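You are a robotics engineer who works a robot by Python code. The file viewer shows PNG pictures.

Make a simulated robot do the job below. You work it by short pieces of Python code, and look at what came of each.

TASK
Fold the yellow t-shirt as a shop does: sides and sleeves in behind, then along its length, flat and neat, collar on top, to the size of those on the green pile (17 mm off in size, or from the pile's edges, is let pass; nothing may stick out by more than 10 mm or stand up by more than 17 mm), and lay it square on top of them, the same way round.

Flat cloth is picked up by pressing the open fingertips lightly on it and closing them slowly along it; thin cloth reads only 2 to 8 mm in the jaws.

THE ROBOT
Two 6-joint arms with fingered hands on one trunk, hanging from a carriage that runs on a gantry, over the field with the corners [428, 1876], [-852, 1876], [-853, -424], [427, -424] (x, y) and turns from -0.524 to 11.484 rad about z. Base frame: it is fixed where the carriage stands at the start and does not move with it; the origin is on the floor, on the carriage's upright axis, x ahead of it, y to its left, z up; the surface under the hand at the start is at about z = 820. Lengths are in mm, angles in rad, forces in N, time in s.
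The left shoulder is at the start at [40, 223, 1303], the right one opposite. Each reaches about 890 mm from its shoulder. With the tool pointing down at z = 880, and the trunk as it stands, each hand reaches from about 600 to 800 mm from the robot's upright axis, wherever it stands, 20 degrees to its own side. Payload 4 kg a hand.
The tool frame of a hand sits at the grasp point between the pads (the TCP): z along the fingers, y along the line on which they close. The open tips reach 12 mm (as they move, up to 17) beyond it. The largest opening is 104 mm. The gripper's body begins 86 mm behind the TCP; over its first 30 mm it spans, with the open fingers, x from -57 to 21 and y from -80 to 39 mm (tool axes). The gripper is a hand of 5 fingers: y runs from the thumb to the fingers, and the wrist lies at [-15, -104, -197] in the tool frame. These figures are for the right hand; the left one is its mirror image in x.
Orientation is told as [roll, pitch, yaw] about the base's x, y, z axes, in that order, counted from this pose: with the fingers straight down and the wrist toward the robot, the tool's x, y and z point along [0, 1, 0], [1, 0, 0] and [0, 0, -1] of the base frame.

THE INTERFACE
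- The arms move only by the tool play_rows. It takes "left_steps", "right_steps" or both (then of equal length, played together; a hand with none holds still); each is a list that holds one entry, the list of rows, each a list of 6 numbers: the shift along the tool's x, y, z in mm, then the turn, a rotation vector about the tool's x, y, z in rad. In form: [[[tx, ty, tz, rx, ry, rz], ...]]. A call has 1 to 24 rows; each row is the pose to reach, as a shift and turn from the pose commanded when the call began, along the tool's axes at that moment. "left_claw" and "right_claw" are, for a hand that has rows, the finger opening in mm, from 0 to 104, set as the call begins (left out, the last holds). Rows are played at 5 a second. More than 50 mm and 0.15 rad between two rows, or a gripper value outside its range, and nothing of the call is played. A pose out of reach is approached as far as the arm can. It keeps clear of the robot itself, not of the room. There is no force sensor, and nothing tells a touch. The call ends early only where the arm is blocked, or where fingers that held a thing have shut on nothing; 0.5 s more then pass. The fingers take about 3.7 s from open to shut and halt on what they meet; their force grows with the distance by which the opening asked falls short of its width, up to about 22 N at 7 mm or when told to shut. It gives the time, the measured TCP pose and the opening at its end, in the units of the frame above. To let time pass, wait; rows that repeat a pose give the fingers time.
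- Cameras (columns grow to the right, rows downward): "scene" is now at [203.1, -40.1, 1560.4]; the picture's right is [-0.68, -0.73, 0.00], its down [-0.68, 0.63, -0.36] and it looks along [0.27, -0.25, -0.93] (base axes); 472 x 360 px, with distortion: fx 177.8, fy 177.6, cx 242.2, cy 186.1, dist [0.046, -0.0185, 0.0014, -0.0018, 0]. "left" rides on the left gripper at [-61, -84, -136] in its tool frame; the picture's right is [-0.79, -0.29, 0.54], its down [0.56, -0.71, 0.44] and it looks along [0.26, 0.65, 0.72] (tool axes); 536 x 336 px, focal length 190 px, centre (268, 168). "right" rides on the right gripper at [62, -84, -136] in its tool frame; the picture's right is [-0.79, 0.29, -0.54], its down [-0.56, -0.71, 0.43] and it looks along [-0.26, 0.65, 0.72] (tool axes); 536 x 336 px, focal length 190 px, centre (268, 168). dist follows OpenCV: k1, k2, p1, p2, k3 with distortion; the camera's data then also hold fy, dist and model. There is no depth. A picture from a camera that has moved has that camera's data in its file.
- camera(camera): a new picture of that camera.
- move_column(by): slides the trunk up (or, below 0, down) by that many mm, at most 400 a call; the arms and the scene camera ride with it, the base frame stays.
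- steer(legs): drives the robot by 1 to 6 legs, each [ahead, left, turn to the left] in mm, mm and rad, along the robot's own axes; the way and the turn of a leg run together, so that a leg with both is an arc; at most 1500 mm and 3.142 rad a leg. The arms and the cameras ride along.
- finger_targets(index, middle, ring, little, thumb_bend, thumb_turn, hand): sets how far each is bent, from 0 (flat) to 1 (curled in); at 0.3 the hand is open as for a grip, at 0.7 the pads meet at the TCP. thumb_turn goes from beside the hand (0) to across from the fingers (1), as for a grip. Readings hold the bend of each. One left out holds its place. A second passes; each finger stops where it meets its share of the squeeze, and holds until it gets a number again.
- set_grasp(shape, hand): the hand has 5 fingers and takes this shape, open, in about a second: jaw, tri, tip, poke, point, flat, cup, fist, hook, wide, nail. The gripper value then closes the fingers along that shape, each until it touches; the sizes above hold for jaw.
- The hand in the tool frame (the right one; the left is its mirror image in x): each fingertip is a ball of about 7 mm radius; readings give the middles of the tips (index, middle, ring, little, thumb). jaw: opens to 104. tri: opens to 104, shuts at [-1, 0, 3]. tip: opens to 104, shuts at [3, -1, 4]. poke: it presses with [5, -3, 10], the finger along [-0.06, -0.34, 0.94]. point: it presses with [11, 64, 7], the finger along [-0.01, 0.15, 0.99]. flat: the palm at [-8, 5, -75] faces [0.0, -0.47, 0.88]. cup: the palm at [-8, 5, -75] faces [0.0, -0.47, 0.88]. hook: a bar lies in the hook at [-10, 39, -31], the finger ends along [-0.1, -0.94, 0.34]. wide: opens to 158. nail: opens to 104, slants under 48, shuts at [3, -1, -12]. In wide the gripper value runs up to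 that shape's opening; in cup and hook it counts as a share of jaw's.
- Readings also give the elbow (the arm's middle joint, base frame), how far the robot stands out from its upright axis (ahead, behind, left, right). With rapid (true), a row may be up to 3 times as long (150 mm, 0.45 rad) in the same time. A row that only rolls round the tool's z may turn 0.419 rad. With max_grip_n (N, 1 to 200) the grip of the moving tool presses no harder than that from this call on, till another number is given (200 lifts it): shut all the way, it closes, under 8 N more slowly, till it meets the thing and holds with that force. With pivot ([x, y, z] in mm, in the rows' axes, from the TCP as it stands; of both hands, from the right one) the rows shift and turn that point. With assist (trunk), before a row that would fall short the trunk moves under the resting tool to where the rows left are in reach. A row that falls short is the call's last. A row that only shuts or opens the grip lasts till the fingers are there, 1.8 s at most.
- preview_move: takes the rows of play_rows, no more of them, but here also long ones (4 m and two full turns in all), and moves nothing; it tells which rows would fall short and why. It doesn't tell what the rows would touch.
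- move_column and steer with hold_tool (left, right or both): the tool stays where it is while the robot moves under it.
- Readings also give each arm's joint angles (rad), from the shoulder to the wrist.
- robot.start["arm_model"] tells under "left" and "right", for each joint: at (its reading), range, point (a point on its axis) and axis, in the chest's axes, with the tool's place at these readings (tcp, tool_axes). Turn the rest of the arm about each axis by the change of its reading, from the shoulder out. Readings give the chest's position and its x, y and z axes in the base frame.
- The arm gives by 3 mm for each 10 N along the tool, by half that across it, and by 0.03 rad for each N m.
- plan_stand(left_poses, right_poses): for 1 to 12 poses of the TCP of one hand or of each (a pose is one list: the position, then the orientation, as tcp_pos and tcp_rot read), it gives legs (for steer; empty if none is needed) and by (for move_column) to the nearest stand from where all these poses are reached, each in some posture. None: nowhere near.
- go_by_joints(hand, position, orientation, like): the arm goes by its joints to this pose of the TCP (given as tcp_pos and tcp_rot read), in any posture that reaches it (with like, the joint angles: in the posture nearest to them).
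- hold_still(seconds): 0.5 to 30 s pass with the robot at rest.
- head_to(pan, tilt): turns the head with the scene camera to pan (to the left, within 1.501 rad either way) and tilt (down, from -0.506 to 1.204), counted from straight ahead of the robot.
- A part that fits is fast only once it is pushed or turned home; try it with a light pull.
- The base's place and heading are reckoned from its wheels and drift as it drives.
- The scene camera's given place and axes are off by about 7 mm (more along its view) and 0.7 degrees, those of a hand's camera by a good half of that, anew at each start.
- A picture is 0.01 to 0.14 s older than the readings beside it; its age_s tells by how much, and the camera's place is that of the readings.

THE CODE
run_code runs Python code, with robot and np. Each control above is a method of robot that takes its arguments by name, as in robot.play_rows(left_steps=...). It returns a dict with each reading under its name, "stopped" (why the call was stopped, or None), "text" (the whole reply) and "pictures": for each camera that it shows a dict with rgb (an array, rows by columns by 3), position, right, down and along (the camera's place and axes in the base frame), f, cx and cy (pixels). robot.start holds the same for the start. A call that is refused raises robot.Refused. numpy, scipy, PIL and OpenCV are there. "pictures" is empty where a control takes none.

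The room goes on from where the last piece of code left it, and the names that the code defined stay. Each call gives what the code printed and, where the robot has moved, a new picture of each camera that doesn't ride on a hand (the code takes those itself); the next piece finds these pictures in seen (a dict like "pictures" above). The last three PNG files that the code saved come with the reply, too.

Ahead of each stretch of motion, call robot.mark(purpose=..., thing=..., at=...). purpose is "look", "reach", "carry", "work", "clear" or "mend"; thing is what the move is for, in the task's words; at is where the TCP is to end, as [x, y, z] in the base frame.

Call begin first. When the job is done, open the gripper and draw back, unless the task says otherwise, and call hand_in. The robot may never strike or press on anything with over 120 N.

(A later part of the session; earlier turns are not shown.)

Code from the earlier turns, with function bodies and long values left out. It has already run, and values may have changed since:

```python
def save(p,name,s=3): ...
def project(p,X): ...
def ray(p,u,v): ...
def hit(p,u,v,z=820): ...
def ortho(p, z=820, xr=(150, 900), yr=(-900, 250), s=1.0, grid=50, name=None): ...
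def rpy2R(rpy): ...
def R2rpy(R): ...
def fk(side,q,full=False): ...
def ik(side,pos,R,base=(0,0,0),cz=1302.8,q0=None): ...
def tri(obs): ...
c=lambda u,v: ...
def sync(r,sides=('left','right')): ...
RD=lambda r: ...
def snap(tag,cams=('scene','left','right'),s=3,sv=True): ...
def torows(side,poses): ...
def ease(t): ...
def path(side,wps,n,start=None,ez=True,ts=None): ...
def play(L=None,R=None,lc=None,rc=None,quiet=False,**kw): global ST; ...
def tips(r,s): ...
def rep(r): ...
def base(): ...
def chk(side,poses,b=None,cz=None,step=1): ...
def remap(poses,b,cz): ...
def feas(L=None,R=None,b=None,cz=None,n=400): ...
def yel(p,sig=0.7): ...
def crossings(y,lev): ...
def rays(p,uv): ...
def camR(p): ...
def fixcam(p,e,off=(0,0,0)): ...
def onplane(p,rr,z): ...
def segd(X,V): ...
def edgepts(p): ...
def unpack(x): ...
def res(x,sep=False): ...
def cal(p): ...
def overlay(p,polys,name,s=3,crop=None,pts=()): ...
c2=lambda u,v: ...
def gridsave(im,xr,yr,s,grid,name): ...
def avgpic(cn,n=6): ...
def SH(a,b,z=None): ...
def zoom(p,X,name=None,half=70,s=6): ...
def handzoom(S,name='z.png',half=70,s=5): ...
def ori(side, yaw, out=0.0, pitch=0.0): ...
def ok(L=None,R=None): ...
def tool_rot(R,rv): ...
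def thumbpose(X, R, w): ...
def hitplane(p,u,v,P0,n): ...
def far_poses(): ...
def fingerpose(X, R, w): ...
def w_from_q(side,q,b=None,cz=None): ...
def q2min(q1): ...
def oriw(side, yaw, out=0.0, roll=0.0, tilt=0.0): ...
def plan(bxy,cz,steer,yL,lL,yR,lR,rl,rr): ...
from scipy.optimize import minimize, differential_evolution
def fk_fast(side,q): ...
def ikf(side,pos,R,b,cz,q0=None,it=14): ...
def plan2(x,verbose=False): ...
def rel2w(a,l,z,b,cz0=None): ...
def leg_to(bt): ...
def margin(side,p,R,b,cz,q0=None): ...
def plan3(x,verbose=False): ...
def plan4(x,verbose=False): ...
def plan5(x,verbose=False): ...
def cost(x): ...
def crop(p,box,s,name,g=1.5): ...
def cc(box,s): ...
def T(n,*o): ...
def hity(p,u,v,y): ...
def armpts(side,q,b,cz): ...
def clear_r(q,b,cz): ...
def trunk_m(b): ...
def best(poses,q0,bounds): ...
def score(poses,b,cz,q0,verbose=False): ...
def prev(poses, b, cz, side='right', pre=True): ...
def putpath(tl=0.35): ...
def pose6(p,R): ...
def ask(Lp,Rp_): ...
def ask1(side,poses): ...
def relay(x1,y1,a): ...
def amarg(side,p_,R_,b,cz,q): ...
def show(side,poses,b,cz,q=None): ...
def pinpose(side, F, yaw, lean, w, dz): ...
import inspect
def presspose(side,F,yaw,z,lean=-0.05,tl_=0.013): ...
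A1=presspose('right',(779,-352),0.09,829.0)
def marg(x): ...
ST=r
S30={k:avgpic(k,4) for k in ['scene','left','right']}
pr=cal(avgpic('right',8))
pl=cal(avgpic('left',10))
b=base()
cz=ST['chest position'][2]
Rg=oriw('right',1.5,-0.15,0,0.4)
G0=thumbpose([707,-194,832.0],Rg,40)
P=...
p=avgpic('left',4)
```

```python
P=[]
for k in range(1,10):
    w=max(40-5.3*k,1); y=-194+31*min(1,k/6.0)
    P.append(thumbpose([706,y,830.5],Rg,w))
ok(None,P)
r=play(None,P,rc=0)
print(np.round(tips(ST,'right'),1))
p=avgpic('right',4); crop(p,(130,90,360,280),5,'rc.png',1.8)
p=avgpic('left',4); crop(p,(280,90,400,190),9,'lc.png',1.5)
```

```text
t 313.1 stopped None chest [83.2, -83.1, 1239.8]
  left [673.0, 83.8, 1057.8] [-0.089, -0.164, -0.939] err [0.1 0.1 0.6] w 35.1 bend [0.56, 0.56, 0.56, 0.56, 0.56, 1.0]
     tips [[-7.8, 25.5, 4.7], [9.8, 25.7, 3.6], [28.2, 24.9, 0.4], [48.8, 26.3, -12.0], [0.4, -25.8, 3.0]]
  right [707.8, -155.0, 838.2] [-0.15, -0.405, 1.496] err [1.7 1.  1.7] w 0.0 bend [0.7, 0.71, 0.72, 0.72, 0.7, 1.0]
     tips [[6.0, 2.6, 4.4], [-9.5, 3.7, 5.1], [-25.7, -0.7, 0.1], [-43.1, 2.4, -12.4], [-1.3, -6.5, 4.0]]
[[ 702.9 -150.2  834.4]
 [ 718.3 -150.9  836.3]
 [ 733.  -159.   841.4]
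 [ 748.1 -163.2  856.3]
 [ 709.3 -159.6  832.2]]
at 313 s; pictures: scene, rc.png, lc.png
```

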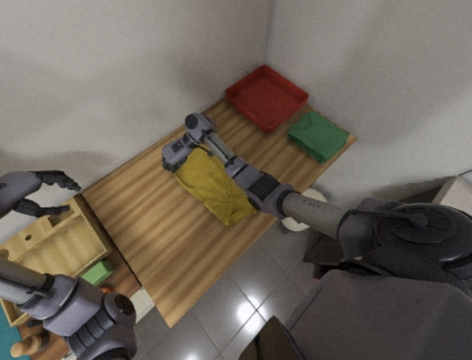

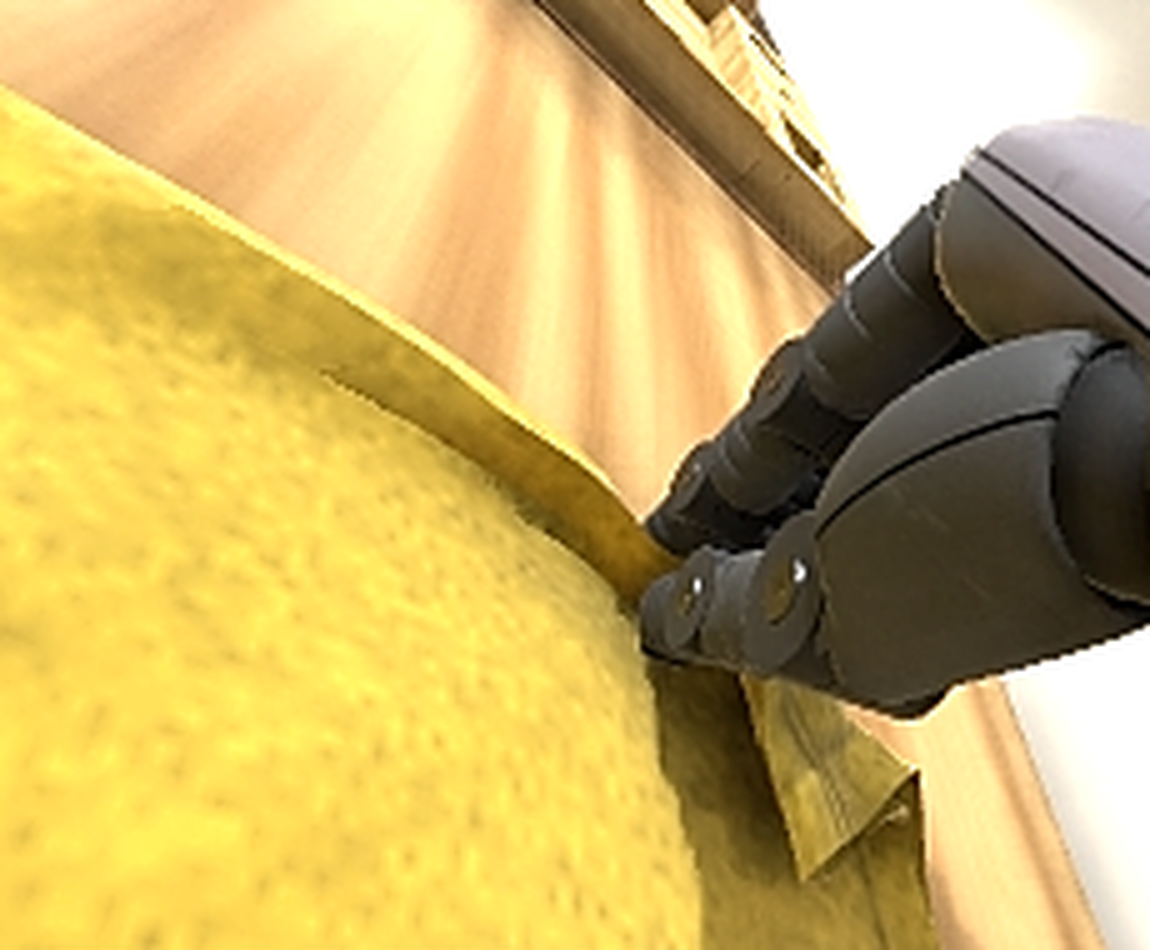

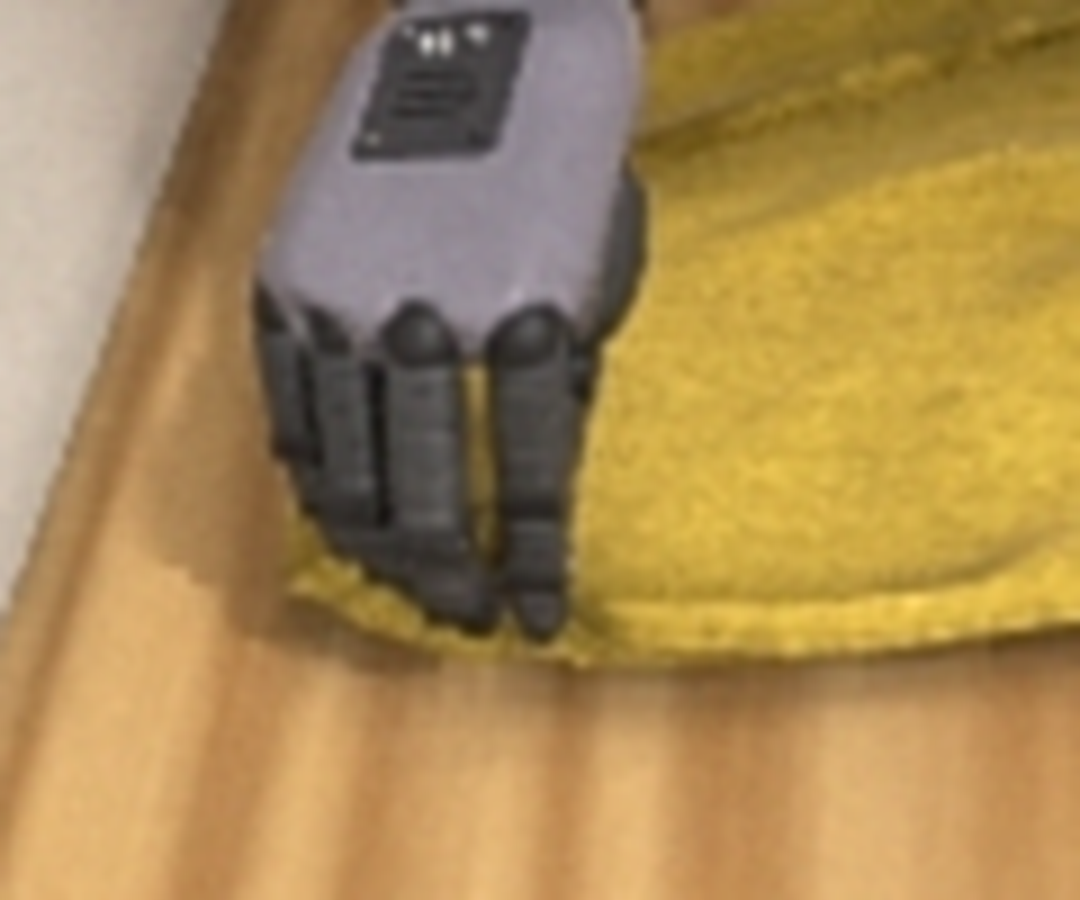

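```python
Rl=oriw('right',1.5,-0.18,0,0.55)
P=path('right',[((712,-168,858),oriw('right',1.5,-0.15,0,0.4)),((720,-198,869),oriw('right',1.5,-0.16,0,0.45)),((725,-226,858),oriw('right',1.5,-0.17,0,0.5)),((727,-242,841),Rl)],12)
show('right',[P[-1]],base(),ST['chest position'][2],q=ST['right_joint angles'])
ok(None,P)
robot.mark(purpose='work',thing='yellow t-shirt, left side flap',at=[727,-242,841])
r=play(None,P)
print(np.round(tips(ST,'right'),1))
p=avgpic('right',4); save(p,'right.png',2)
p=avgpic('left',4); crop(p,(280,70,480,190),6,'lc.png',1.5); ortho(cal(p),826,(400,860),(-520,-60),2,50,'o_left.png');
```

```text
r [ 727. -242.  841.] [ 0.8   0.18  0.    0.82  1.32 -1.5  -1.65] m 55 lim 1 elb [ 385. -367. 1026.] wr [ 693. -432.  954.]
t 315.9 stopped None chest [83.2, -83.0, 1239.8]
  left [673.0, 83.8, 1057.9] [-0.089, -0.166, -0.939] err [0.1 0.1 0.7] w 35.1 bend [0.56, 0.56, 0.56, 0.56, 0.56, 1.0]
     tips [[-7.8, 25.5, 4.7], [9.8, 25.7, 3.6], [28.2, 24.9, 0.4], [48.8, 26.3, -12.0], [0.4, -25.8, 3.0]]
  right [729.0, -241.1, 842.5] [-0.185, -0.555, 1.501] err [2.  0.9 1.5] w 0.0 bend [0.7, 0.7, 0.72, 0.72, 0.7, 1.0]
     tips [[5.6, 3.7, 3.2], [-9.5, 3.7, 5.1], [-25.7, -0.7, 0.1], [-43.1, 2.4, -12.4], [-1.3, -6.5, 4.0]]
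[[ 724.5 -235.4  840.9]
 [ 739.6 -237.   841.7]
 [ 754.  -245.9  846.1]
 [ 768.4 -252.4  860.9]
 [ 730.8 -244.8  835.9]]
at 316 s; pictures: scene, right.png, lc.png, o_left.png
```

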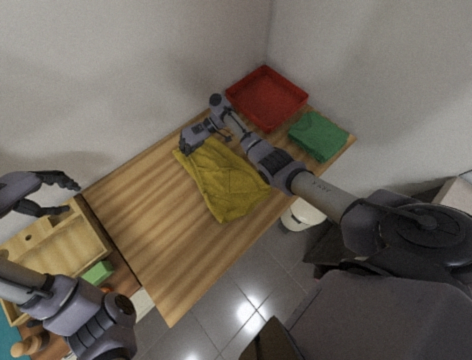

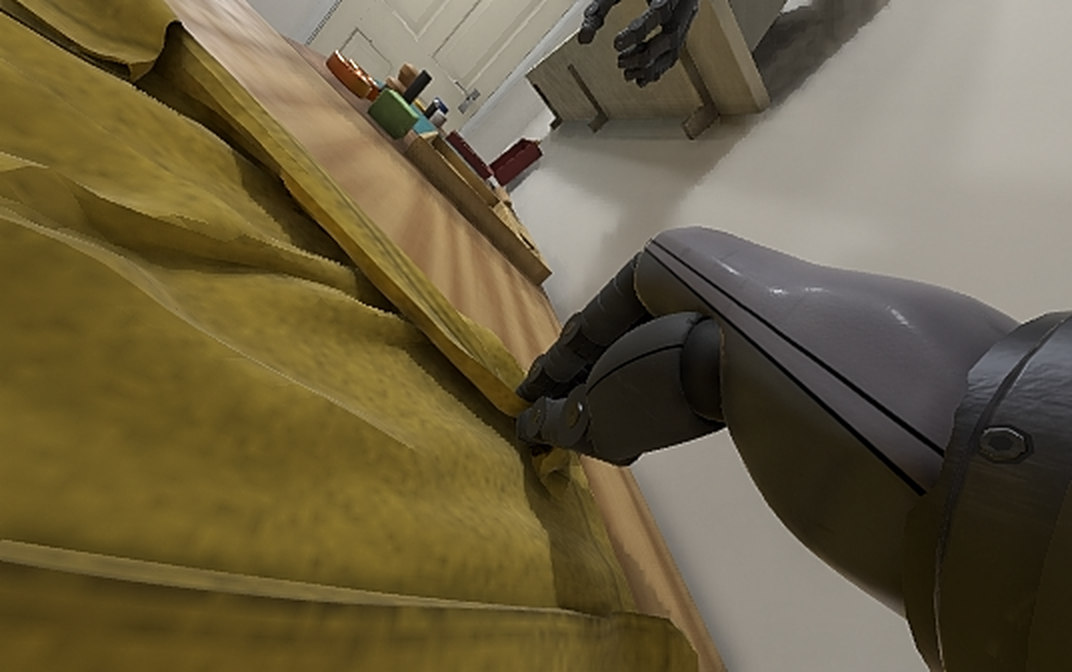

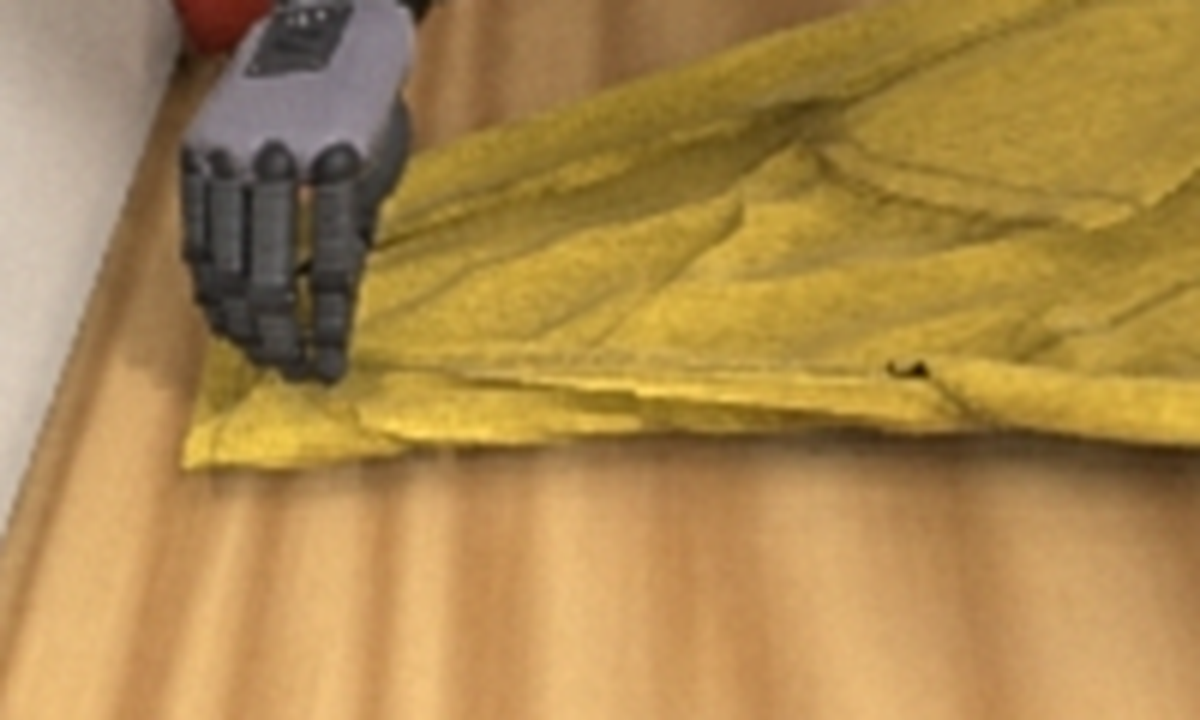

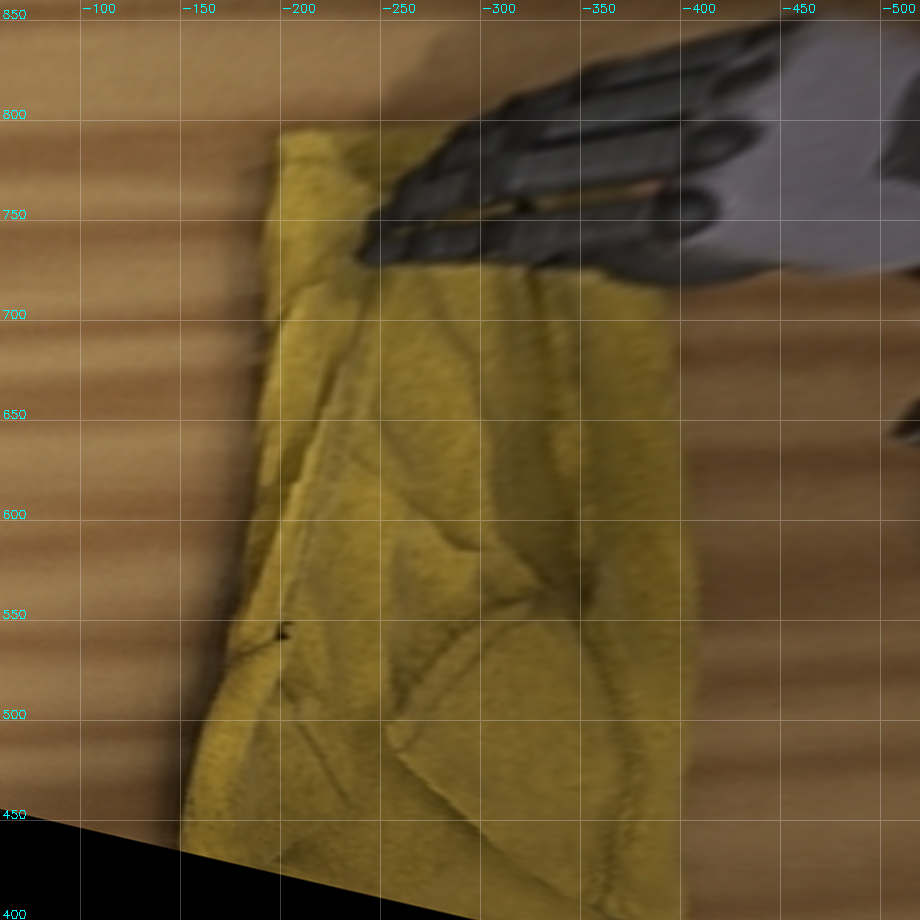

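```python
P=[]
for k,(w,y,z) in enumerate([(5,-247,835),(10,-250,835),(16,-254,835),(21,-259,835.5),(27,-265,836),(32,-271,838),(36,-277,843),(36,-282,852),(36,-284,864),(36,-284,874)]):
    P.append(thumbpose([729-0.3*k,y,z],oriw('right',1.5,-0.18,0,0.55-0.02*k),w))
ok(None,P)
robot.mark(purpose='clear',thing='yellow t-shirt, left side flap',at=P[-1][0].tolist())
r=play(None,P,rc=36)
S31={k:avgpic(k,4) for k in ['scene','left','right']}
save(S31['right'],'right.png',2)
ortho(cal(S31['left']),826,(400,860),(-520,-60),2,50,'o_left.png')
ortho(cal(S31['scene']),826,(280,860),(-520,-60),2,50,'o_scene.png');
```

```text
t 318.5 stopped None chest [83.2, -83.0, 1239.8]
  left [673.0, 83.8, 1057.9] [-0.087, -0.164, -0.939] err [0.1 0.1 0.7] w 35.1 bend [0.56, 0.56, 0.56, 0.56, 0.56, 1.0]
     tips [[-7.8, 25.5, 4.7], [9.8, 25.7, 3.6], [28.2, 24.9, 0.4], [48.8, 26.3, -12.0], [0.4, -25.8, 3.0]]
  right [728.3, -259.4, 887.7] [-0.182, -0.375, 1.497] err [0.8 1.1 1.6] w 37.8 bend [0.56, 0.56, 0.56, 0.56, 0.55, 1.0]
     tips [[8.1, 26.3, 3.0], [-10.1, 25.8, 3.4], [-28.0, 25.0, 0.2], [-49.8, 26.1, -12.3], [-0.1, -25.7, 3.3]]
at 318 s; pictures: scene, right.png, o_left.png, o_scene.png
```

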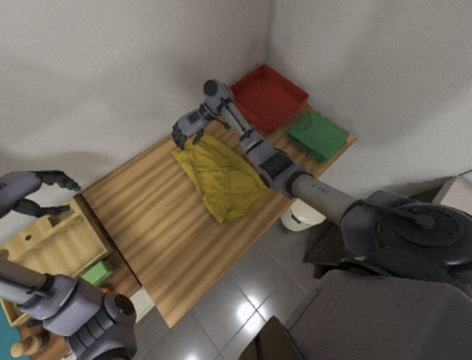

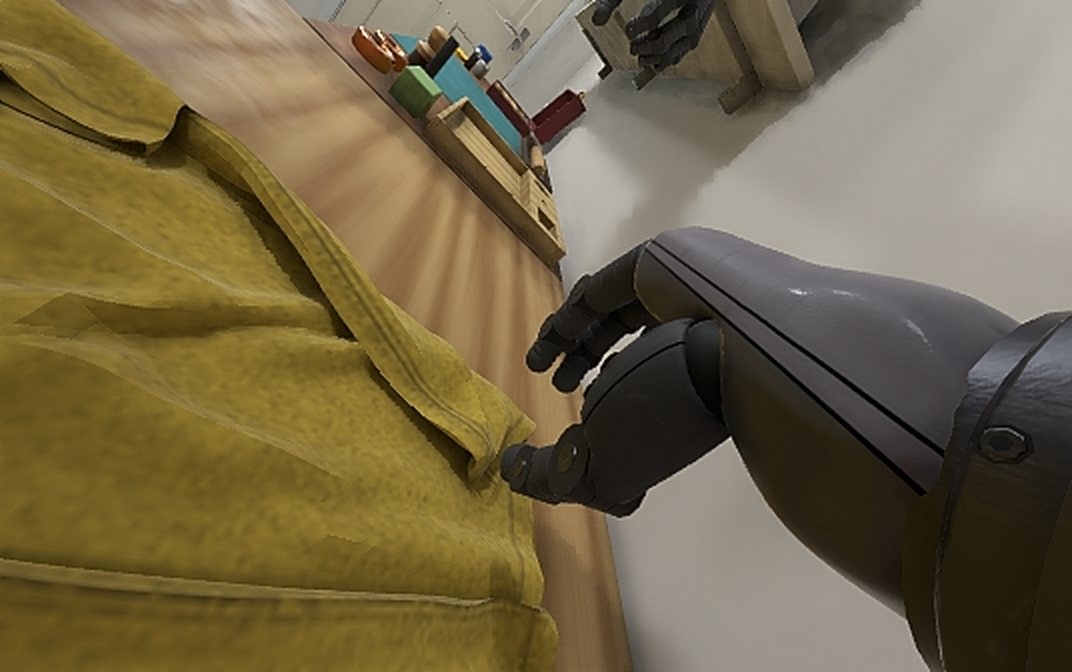

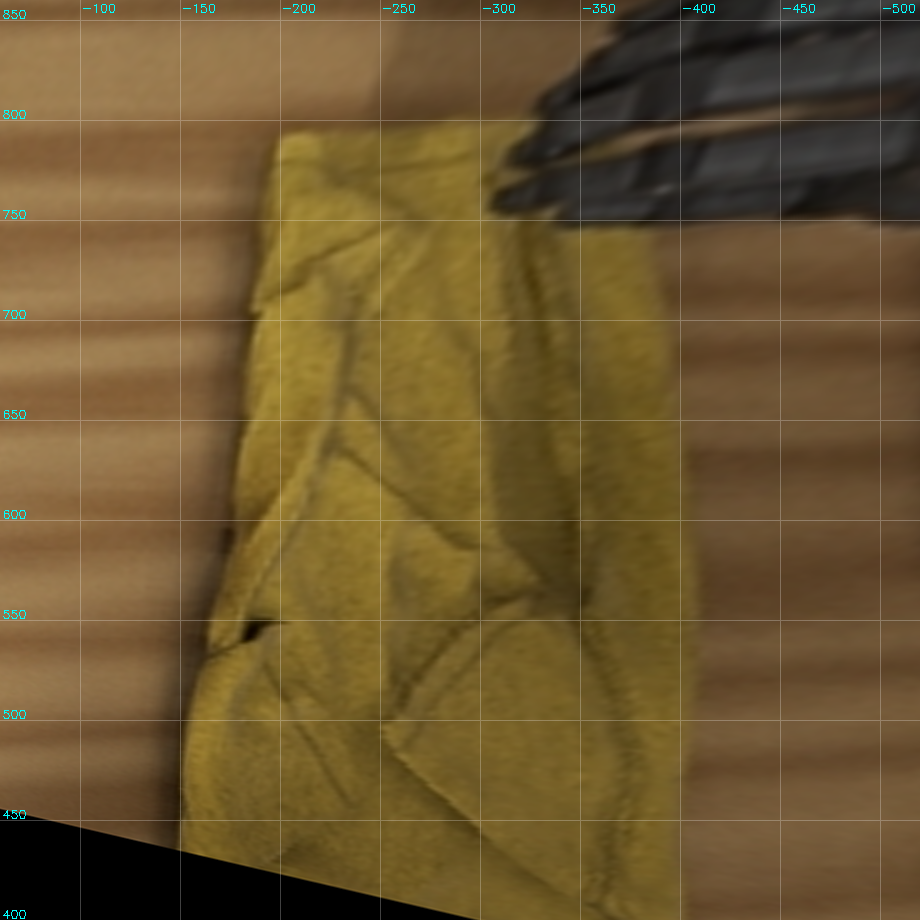

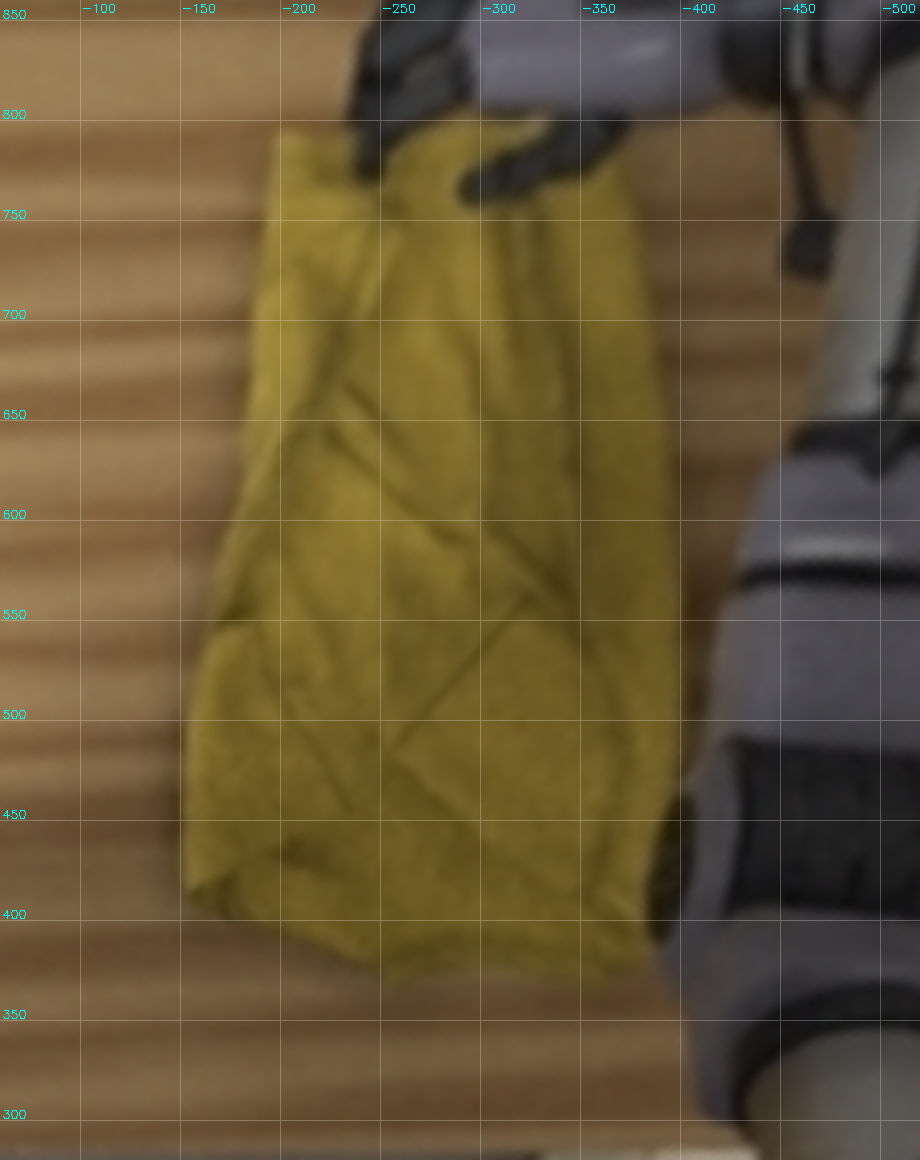

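```python
pr=cal(avgpic('right',8)); pl=cal(avgpic('left',10))
crop(pr,(180,150,300,270),8,'rc.png',2.2)
crop(pl,(295,105,375,175),13,'lc.png',1.5)
crop(pr,(0,0,200,180),5,'rc2.png',2.2)
```

```text
at 318 s; pictures: rc.png, lc.png, rc2.png
```

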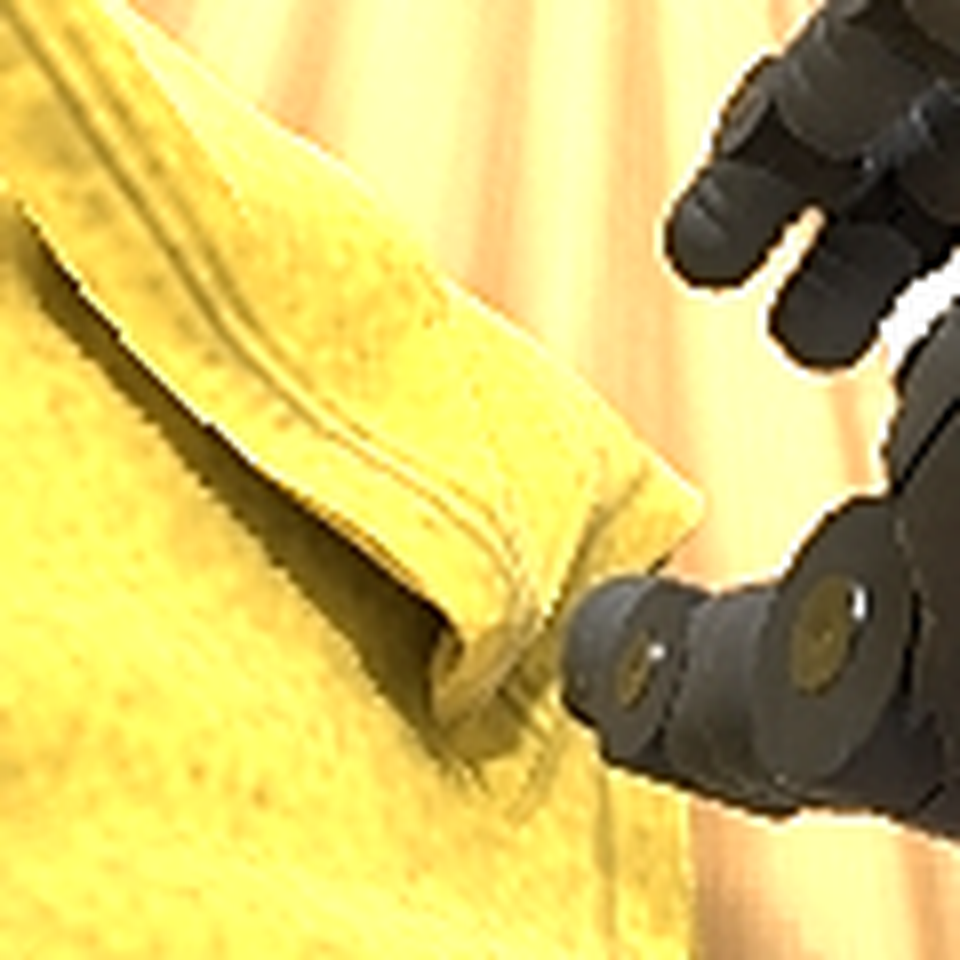

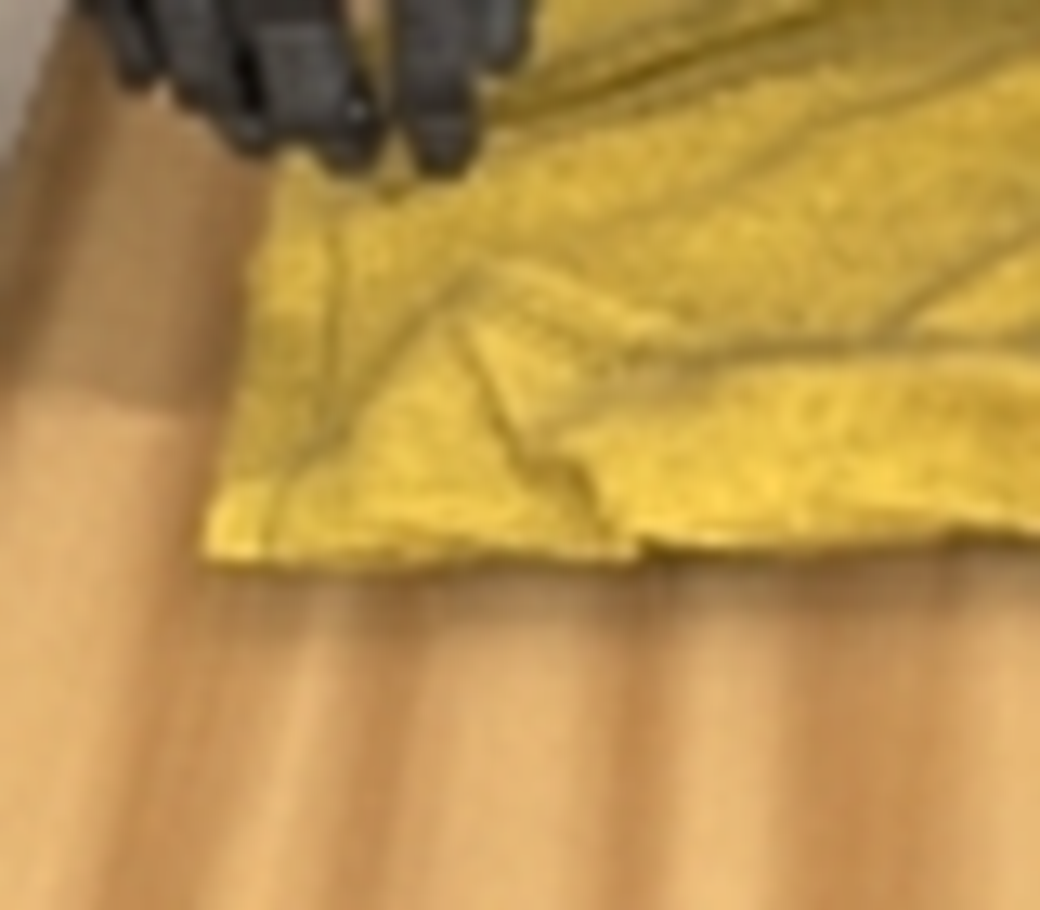

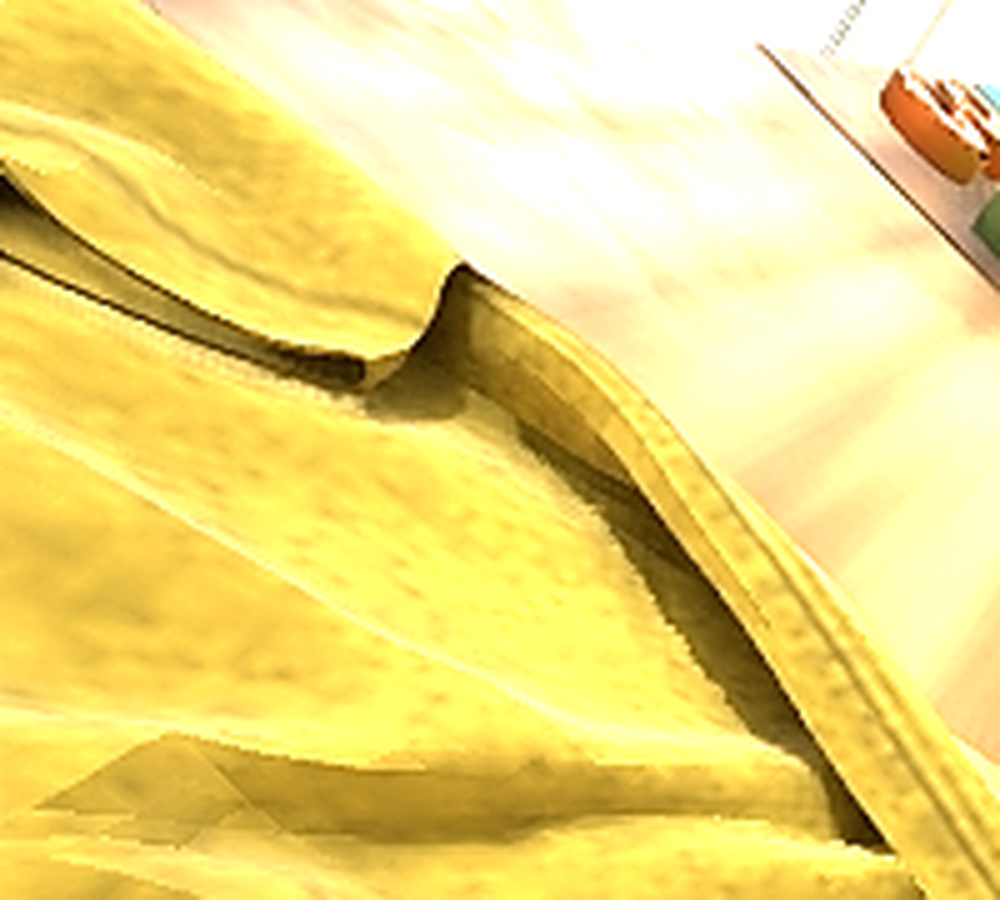

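```python
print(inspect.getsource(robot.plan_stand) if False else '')
print([ (j['at'],j['range']) for j in robot.start['arm_model']['right']['joints']] if 'joints' in robot.start['arm_model']['right'] else robot.start['arm_model']['right'])
def cuffposes(yaw,lean):
    return [pinpose('right',(499,-192,829),yaw,lean,32,-1.5),pinpose('right',(499,-192,829),yaw,lean,2,-1.5),
      (np.array([488,-165,905.]),oriw('right',yaw,lean,0,0.0)),(np.array([490,-205,948.]),oriw('right',yaw,lean,0,0.2)),(np.array([505,-290,915.]),oriw('right',yaw,lean,0,0.4)),(np.array([515,-337,845.]),oriw('right',yaw,lean,0,0.55))]
for b_,cz_ in [(base(),1240),((20,-83,0),1260)]:
  for yaw,lean in [(1.7,0.0),(1.55,-0.1)]:
    print(b_,yaw,lean); show('right',cuffposes(yaw,lean),b_,cz_,q=[0.1,-0.1,0,2,0.6,-2,-1.4])
```

```text
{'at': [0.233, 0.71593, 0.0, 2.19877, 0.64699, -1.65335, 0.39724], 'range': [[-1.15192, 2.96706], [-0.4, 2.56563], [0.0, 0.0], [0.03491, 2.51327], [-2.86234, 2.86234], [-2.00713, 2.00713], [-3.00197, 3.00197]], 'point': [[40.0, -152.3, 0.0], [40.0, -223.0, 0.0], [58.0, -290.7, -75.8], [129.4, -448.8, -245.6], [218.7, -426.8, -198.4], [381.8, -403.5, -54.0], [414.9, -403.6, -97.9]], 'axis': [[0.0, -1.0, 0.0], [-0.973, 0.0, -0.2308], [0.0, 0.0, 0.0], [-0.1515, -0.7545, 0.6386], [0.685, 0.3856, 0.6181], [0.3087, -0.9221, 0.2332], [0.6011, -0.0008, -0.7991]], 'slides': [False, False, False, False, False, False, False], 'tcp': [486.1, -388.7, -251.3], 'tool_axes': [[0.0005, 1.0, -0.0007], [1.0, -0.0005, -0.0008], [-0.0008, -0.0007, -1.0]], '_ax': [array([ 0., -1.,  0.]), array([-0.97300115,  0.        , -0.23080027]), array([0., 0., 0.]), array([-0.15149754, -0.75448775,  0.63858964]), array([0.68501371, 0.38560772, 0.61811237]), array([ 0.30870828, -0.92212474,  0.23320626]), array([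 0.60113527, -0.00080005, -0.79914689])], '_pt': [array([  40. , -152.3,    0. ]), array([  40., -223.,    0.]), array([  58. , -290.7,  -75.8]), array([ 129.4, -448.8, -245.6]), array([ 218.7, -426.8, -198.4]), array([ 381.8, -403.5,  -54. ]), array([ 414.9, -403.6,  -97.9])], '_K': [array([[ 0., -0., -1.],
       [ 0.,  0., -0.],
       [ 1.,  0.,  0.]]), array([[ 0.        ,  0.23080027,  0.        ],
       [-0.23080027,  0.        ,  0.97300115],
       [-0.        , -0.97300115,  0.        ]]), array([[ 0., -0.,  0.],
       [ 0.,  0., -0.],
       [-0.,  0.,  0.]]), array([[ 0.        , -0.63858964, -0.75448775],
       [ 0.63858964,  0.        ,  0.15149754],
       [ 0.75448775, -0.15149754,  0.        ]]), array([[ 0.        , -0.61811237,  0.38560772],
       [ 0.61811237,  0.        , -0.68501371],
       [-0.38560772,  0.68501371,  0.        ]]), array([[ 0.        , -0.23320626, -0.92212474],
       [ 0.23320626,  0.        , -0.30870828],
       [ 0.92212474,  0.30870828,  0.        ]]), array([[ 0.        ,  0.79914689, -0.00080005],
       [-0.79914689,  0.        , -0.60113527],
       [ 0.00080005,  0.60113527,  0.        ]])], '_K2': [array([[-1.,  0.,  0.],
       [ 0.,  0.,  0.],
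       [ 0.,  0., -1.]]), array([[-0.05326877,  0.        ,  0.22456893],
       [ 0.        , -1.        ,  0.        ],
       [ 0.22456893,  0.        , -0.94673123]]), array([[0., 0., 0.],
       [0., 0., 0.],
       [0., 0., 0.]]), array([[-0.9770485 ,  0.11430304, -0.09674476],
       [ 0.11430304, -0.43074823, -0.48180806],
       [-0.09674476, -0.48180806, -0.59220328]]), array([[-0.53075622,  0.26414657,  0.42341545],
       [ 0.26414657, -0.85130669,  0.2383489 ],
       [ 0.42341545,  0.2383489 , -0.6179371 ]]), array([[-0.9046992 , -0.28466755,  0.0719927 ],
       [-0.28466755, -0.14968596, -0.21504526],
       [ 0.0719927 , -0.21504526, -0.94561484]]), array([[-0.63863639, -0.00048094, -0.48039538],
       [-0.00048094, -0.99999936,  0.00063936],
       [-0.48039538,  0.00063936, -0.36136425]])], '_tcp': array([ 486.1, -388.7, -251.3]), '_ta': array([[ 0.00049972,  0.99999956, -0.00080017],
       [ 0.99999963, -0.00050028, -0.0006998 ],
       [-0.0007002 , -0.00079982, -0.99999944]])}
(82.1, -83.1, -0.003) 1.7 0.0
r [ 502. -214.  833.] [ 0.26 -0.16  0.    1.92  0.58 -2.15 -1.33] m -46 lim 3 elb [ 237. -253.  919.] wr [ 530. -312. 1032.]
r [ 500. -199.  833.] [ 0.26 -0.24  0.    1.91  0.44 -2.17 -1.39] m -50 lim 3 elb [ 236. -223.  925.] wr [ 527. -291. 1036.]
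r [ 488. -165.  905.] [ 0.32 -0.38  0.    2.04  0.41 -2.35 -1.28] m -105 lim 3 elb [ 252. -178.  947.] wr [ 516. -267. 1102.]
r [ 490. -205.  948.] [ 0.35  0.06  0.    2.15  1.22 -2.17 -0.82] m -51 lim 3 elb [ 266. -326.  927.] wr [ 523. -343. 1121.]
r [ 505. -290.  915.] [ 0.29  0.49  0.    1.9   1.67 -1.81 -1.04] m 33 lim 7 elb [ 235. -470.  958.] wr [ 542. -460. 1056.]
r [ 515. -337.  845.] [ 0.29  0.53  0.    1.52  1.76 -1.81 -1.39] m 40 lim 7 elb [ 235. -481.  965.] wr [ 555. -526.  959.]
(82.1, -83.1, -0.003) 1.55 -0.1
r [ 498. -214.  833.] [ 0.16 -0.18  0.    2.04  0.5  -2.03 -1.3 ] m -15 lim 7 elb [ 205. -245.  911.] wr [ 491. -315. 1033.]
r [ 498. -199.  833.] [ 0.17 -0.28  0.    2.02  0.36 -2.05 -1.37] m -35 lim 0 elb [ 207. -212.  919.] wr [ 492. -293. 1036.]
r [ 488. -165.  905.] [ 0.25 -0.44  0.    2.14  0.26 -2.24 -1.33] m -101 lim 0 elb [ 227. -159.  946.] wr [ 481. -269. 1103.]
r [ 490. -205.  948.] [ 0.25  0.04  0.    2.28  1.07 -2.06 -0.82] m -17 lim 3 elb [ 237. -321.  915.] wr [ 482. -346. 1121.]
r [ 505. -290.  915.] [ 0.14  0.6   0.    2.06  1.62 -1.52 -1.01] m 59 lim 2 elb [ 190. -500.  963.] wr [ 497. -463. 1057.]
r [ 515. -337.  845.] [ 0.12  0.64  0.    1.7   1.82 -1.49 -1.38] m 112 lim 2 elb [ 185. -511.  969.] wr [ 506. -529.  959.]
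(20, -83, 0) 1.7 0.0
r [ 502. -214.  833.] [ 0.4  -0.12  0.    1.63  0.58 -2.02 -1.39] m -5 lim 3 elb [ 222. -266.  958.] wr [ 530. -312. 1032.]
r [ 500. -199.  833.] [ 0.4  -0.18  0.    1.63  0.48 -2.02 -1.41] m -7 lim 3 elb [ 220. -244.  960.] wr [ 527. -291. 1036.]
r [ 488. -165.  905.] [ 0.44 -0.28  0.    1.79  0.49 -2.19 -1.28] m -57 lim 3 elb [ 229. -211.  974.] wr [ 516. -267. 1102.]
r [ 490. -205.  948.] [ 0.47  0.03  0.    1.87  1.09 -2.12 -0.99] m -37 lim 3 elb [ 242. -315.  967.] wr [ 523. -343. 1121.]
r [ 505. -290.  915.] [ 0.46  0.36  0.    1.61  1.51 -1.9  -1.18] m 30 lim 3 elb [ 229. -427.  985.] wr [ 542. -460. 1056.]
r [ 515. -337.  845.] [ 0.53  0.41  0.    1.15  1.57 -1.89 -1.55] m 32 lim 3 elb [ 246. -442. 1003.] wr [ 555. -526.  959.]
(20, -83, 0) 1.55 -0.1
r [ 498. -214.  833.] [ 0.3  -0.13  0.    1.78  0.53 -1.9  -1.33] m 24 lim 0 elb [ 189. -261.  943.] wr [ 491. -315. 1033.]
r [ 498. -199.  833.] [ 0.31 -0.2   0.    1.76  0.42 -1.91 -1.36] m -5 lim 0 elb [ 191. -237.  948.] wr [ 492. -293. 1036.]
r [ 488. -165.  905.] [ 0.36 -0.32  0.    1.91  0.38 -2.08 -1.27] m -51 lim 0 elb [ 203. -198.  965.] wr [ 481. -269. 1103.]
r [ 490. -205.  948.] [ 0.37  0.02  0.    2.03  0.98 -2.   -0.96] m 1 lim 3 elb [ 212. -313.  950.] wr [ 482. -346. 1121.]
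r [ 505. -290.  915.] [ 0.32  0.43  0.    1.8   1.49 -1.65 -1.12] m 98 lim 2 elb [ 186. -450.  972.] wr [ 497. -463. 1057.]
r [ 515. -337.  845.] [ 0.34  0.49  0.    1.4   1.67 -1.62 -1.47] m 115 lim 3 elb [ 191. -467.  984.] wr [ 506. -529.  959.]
at 318 s; pictures: none, as the robot has not moved
```

```python
T('curl top',(pr,180+460/8,150+640/8),(pl,295+490/13,105+270/13))
T('edge',(pr,180+250/8,150+460/8),(pl,295+680/13,105+325/13))
for u,v in [(440,760),(510,820),(435,690),(460,640),(440,610),(250,460),(540,620),(600,510),(700,500),(20,205)]:
    print((u,v),[np.round(hit(pr,180+u/8,150+v/8,z)[:2]).tolist() for z in (823,829,835,841)])
```

```text
curl top [ 737.1 -257.6  836.5] [[0.2, 0.0], [0.1, 0.0]]
edge [ 703.2 -242.6  828. ] [[-2.1, -0.7], [-0.9, -0.2]]
(440, 760) [[747.0, -264.0], [742.0, -269.0], [737.0, -274.0], [732.0, -279.0]]
(510, 820) [[759.0, -268.0], [754.0, -272.0], [749.0, -277.0], [744.0, -281.0]]
(435, 690) [[744.0, -255.0], [740.0, -260.0], [735.0, -265.0], [730.0, -270.0]]
(460, 640) [[748.0, -245.0], [743.0, -251.0], [738.0, -256.0], [733.0, -262.0]]
(440, 610) [[743.0, -242.0], [739.0, -248.0], [734.0, -254.0], [730.0, -259.0]]
(250, 460) [[708.0, -237.0], [705.0, -243.0], [702.0, -249.0], [699.0, -255.0]]
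(540, 620) [[762.0, -234.0], [757.0, -240.0], [752.0, -246.0], [746.0, -252.0]]
(600, 510) [[775.0, -205.0], [769.0, -212.0], [763.0, -219.0], [757.0, -227.0]]
(700, 500) [[801.0, -187.0], [794.0, -195.0], [787.0, -202.0], [780.0, -210.0]]
(20, 205) [[666.0, -220.0], [665.0, -226.0], [663.0, -233.0], [662.0, -240.0]]
at 318 s; pictures: none, as the robot has not moved
```

```python
Rs=oriw('right',1.35,-0.25,0,0.36)
wp=[thumbpose(X,Rs,37) for X in [(738,-256,850),(745,-250,834),(750,-250,830.0),(762,-251,829.6),(774,-252,830.0),(779,-252,838),(778,-252,862)]]
P=path('right',wp,14,ts=[0,0.24,0.38,0.46,0.6,0.74,0.84,1])
show('right',[wp[4]],base(),1240,q=ST['right_joint angles'])
ok(None,P)
robot.mark(purpose='mend',thing='yellow t-shirt, left hem corner',at=wp[4][0].tolist())
r=play(None,P)
S32={k:avgpic(k,4) for k in ['scene','left','right']}
crop(S32['right'],(0,0,330,336),3,'rc.png',1.7)
ortho(cal(S32['left']),826,(400,860),(-520,-60),2,50,'o_left.png');
```

```text
r [ 779. -228.  842.] [ 0.83  0.07  0.    0.87  1.01 -1.3  -1.52] m 63 lim 1 elb [ 394. -331. 1030.] wr [ 709. -383.  988.]
t 321.8 stopped None chest [83.2, -83.0, 1239.8]
  left [672.9, 83.9, 1057.9] [-0.087, -0.164, -0.939] err [0.  0.2 0.7] w 35.1 bend [0.56, 0.56, 0.56, 0.56, 0.56, 1.0]
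     tips [[-7.8, 25.5, 4.7], [9.8, 25.7, 3.6], [28.2, 24.9, 0.4], [48.8, 26.3, -12.0], [0.4, -25.8, 3.0]]
  right [784.4, -227.4, 876.1] [-0.248, -0.365, 1.346] err [1.8 0.9 2.1] w 35.5 bend [0.56, 0.56, 0.56, 0.56, 0.56, 1.0]
     tips [[8.2, 24.5, 3.5], [-10.1, 25.8, 3.4], [-28.0, 25.0, 0.2], [-49.8, 26.1, -12.3], [-0.1, -25.7, 3.3]]
at 322 s; pictures: scene, rc.png, o_left.png
```

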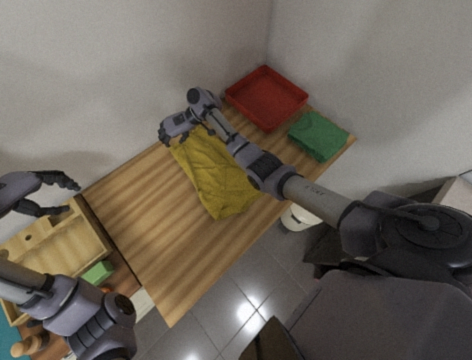

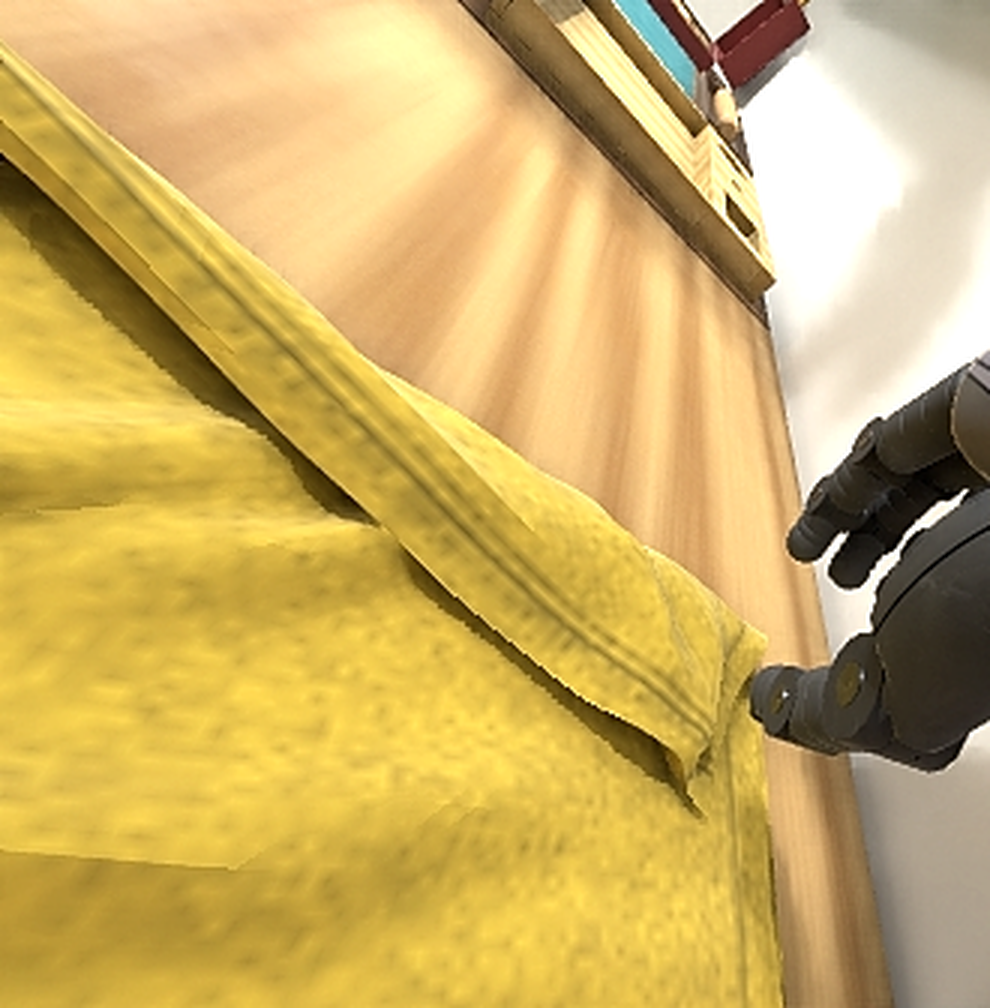

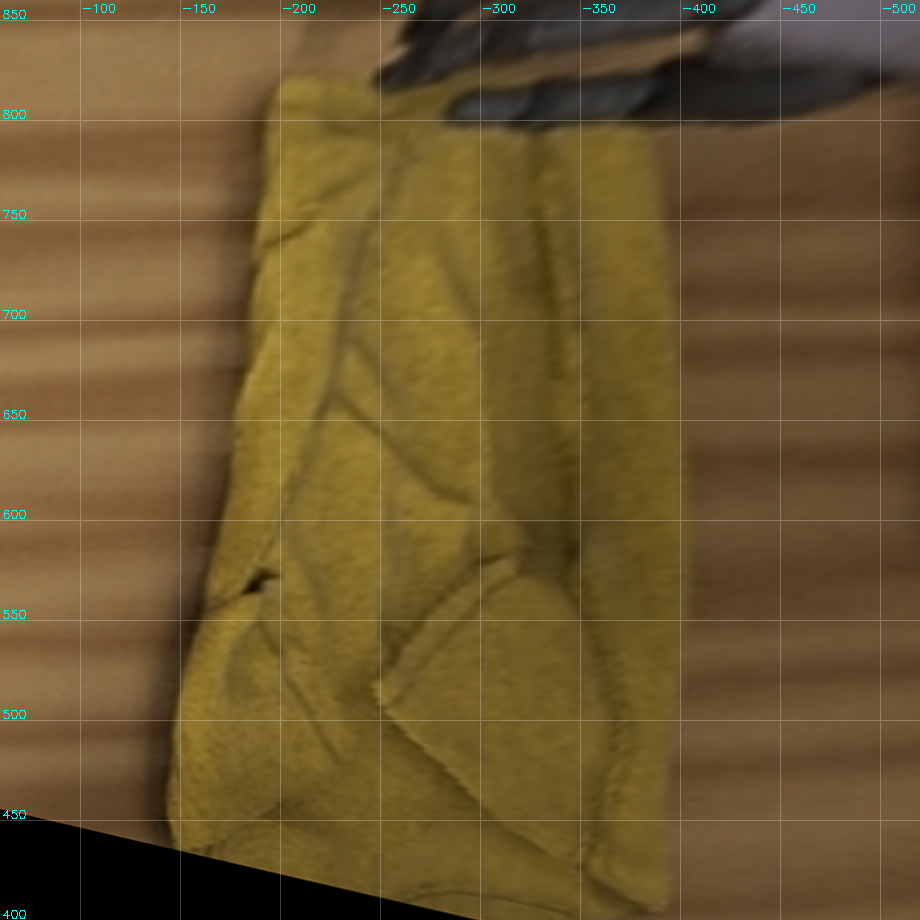

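```python
def cuffposes(yaw,lean):
    return [pinpose('right',(524,-188,829),yaw,lean,32,-1.5),pinpose('right',(524,-188,829),yaw,lean,2,-1.5),
      (np.array([505,-185,905.]),oriw('right',yaw,lean,0,0.15)),(np.array([505,-210,945.]),oriw('right',yaw,lean,0,0.3)),(np.array([520,-290,915.]),oriw('right',yaw,lean,0,0.45)),(np.array([535,-335,845.]),oriw('right',yaw,lean,0,0.55))]
def cost(x):
    b=(x[0],x[1],x[2]); cz=x[3]; m=1e9
    q=np.array([0.4,-0.1,0,1.6,0.6,-1.9,-1.4])
    for p_,R_ in cuffposes(x[4],x[5]):
        mm,q,_,_=amarg('right',p_,R_,b,cz,q); m=min(m,mm)
    q=np.array([0.8,-0.1,0,1.0,0.2,-1.3,-0.3])
    mm,q,_,_=amarg('left',np.array([775,-208,832.]),oriw('left',x[6],x[7]),b,cz,q); m=min(m,mm)
    return -min(m,40)-10*x[4]+0.01*np.hypot(x[0]-82,x[1]+83)
res=differential_evolution(cost,[(-100,150),(-200,60),(-0.52,0.1),(1200,1330),(1.3,1.8),(-0.25,0.05),(-0.9,0.2),(-0.1,0.15)],maxiter=40,popsize=10,seed=1,polish=False)
x=res.x; print(np.round(x,2),res.fun)
show('right',cuffposes(x[4],x[5]),x[:3],x[3],q=[0.4,-0.1,0,1.6,0.6,-1.9,-1.4])
show('left',[(np.array([775,-208,832.]),oriw('left',x[6],x[7]))],x[:3],x[3],q=[0.8,-0.1,0,1.0,0.2,-1.3,-0.3])
```

```text
[ 147.87   56.04   -0.36 1312.28    1.57   -0.25   -0.83    0.15] -2.1432343834316923
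r [ 523. -210.  833.] [ 0.2  -0.15  0.    1.75  0.56 -1.9  -1.79] m 18 lim 0 elb [ 215. -154.  984.] wr [ 489. -311. 1030.]
r [ 523. -195.  833.] [ 0.18 -0.22  0.    1.76  0.45 -1.9  -1.82] m -11 lim 0 elb [ 218. -129.  987.] wr [ 489. -290. 1033.]
r [ 505. -185.  905.] [ 0.18 -0.09  0.    1.97  0.85 -2.04 -1.53] m -12 lim 3 elb [ 205. -169.  981.] wr [ 471. -317. 1082.]
r [ 505. -210.  945.] [ 0.24  0.13  0.    1.97  1.25 -1.95 -1.34] m 16 lim 3 elb [ 194. -248.  988.] wr [ 471. -367. 1100.]
r [ 520. -290.  915.] [ 0.36  0.34  0.    1.57  1.52 -1.84 -1.55] m 47 lim 3 elb [ 199. -325. 1019.] wr [ 486. -469. 1045.]
r [ 535. -335.  845.] [ 0.57  0.33  0.    0.95  1.46 -1.87 -1.95] m 38 lim 3 elb [ 256. -340. 1053.] wr [ 501. -526.  957.]
l [ 775. -208.  832.] [ 0.92 -0.35  0.    0.39  0.09 -0.74 -0.25] m -9 lim 1 elb [ 480.   43. 1141.] wr [ 737. -101. 1025.]
at 322 s; pictures: none, as the robot has not moved
```

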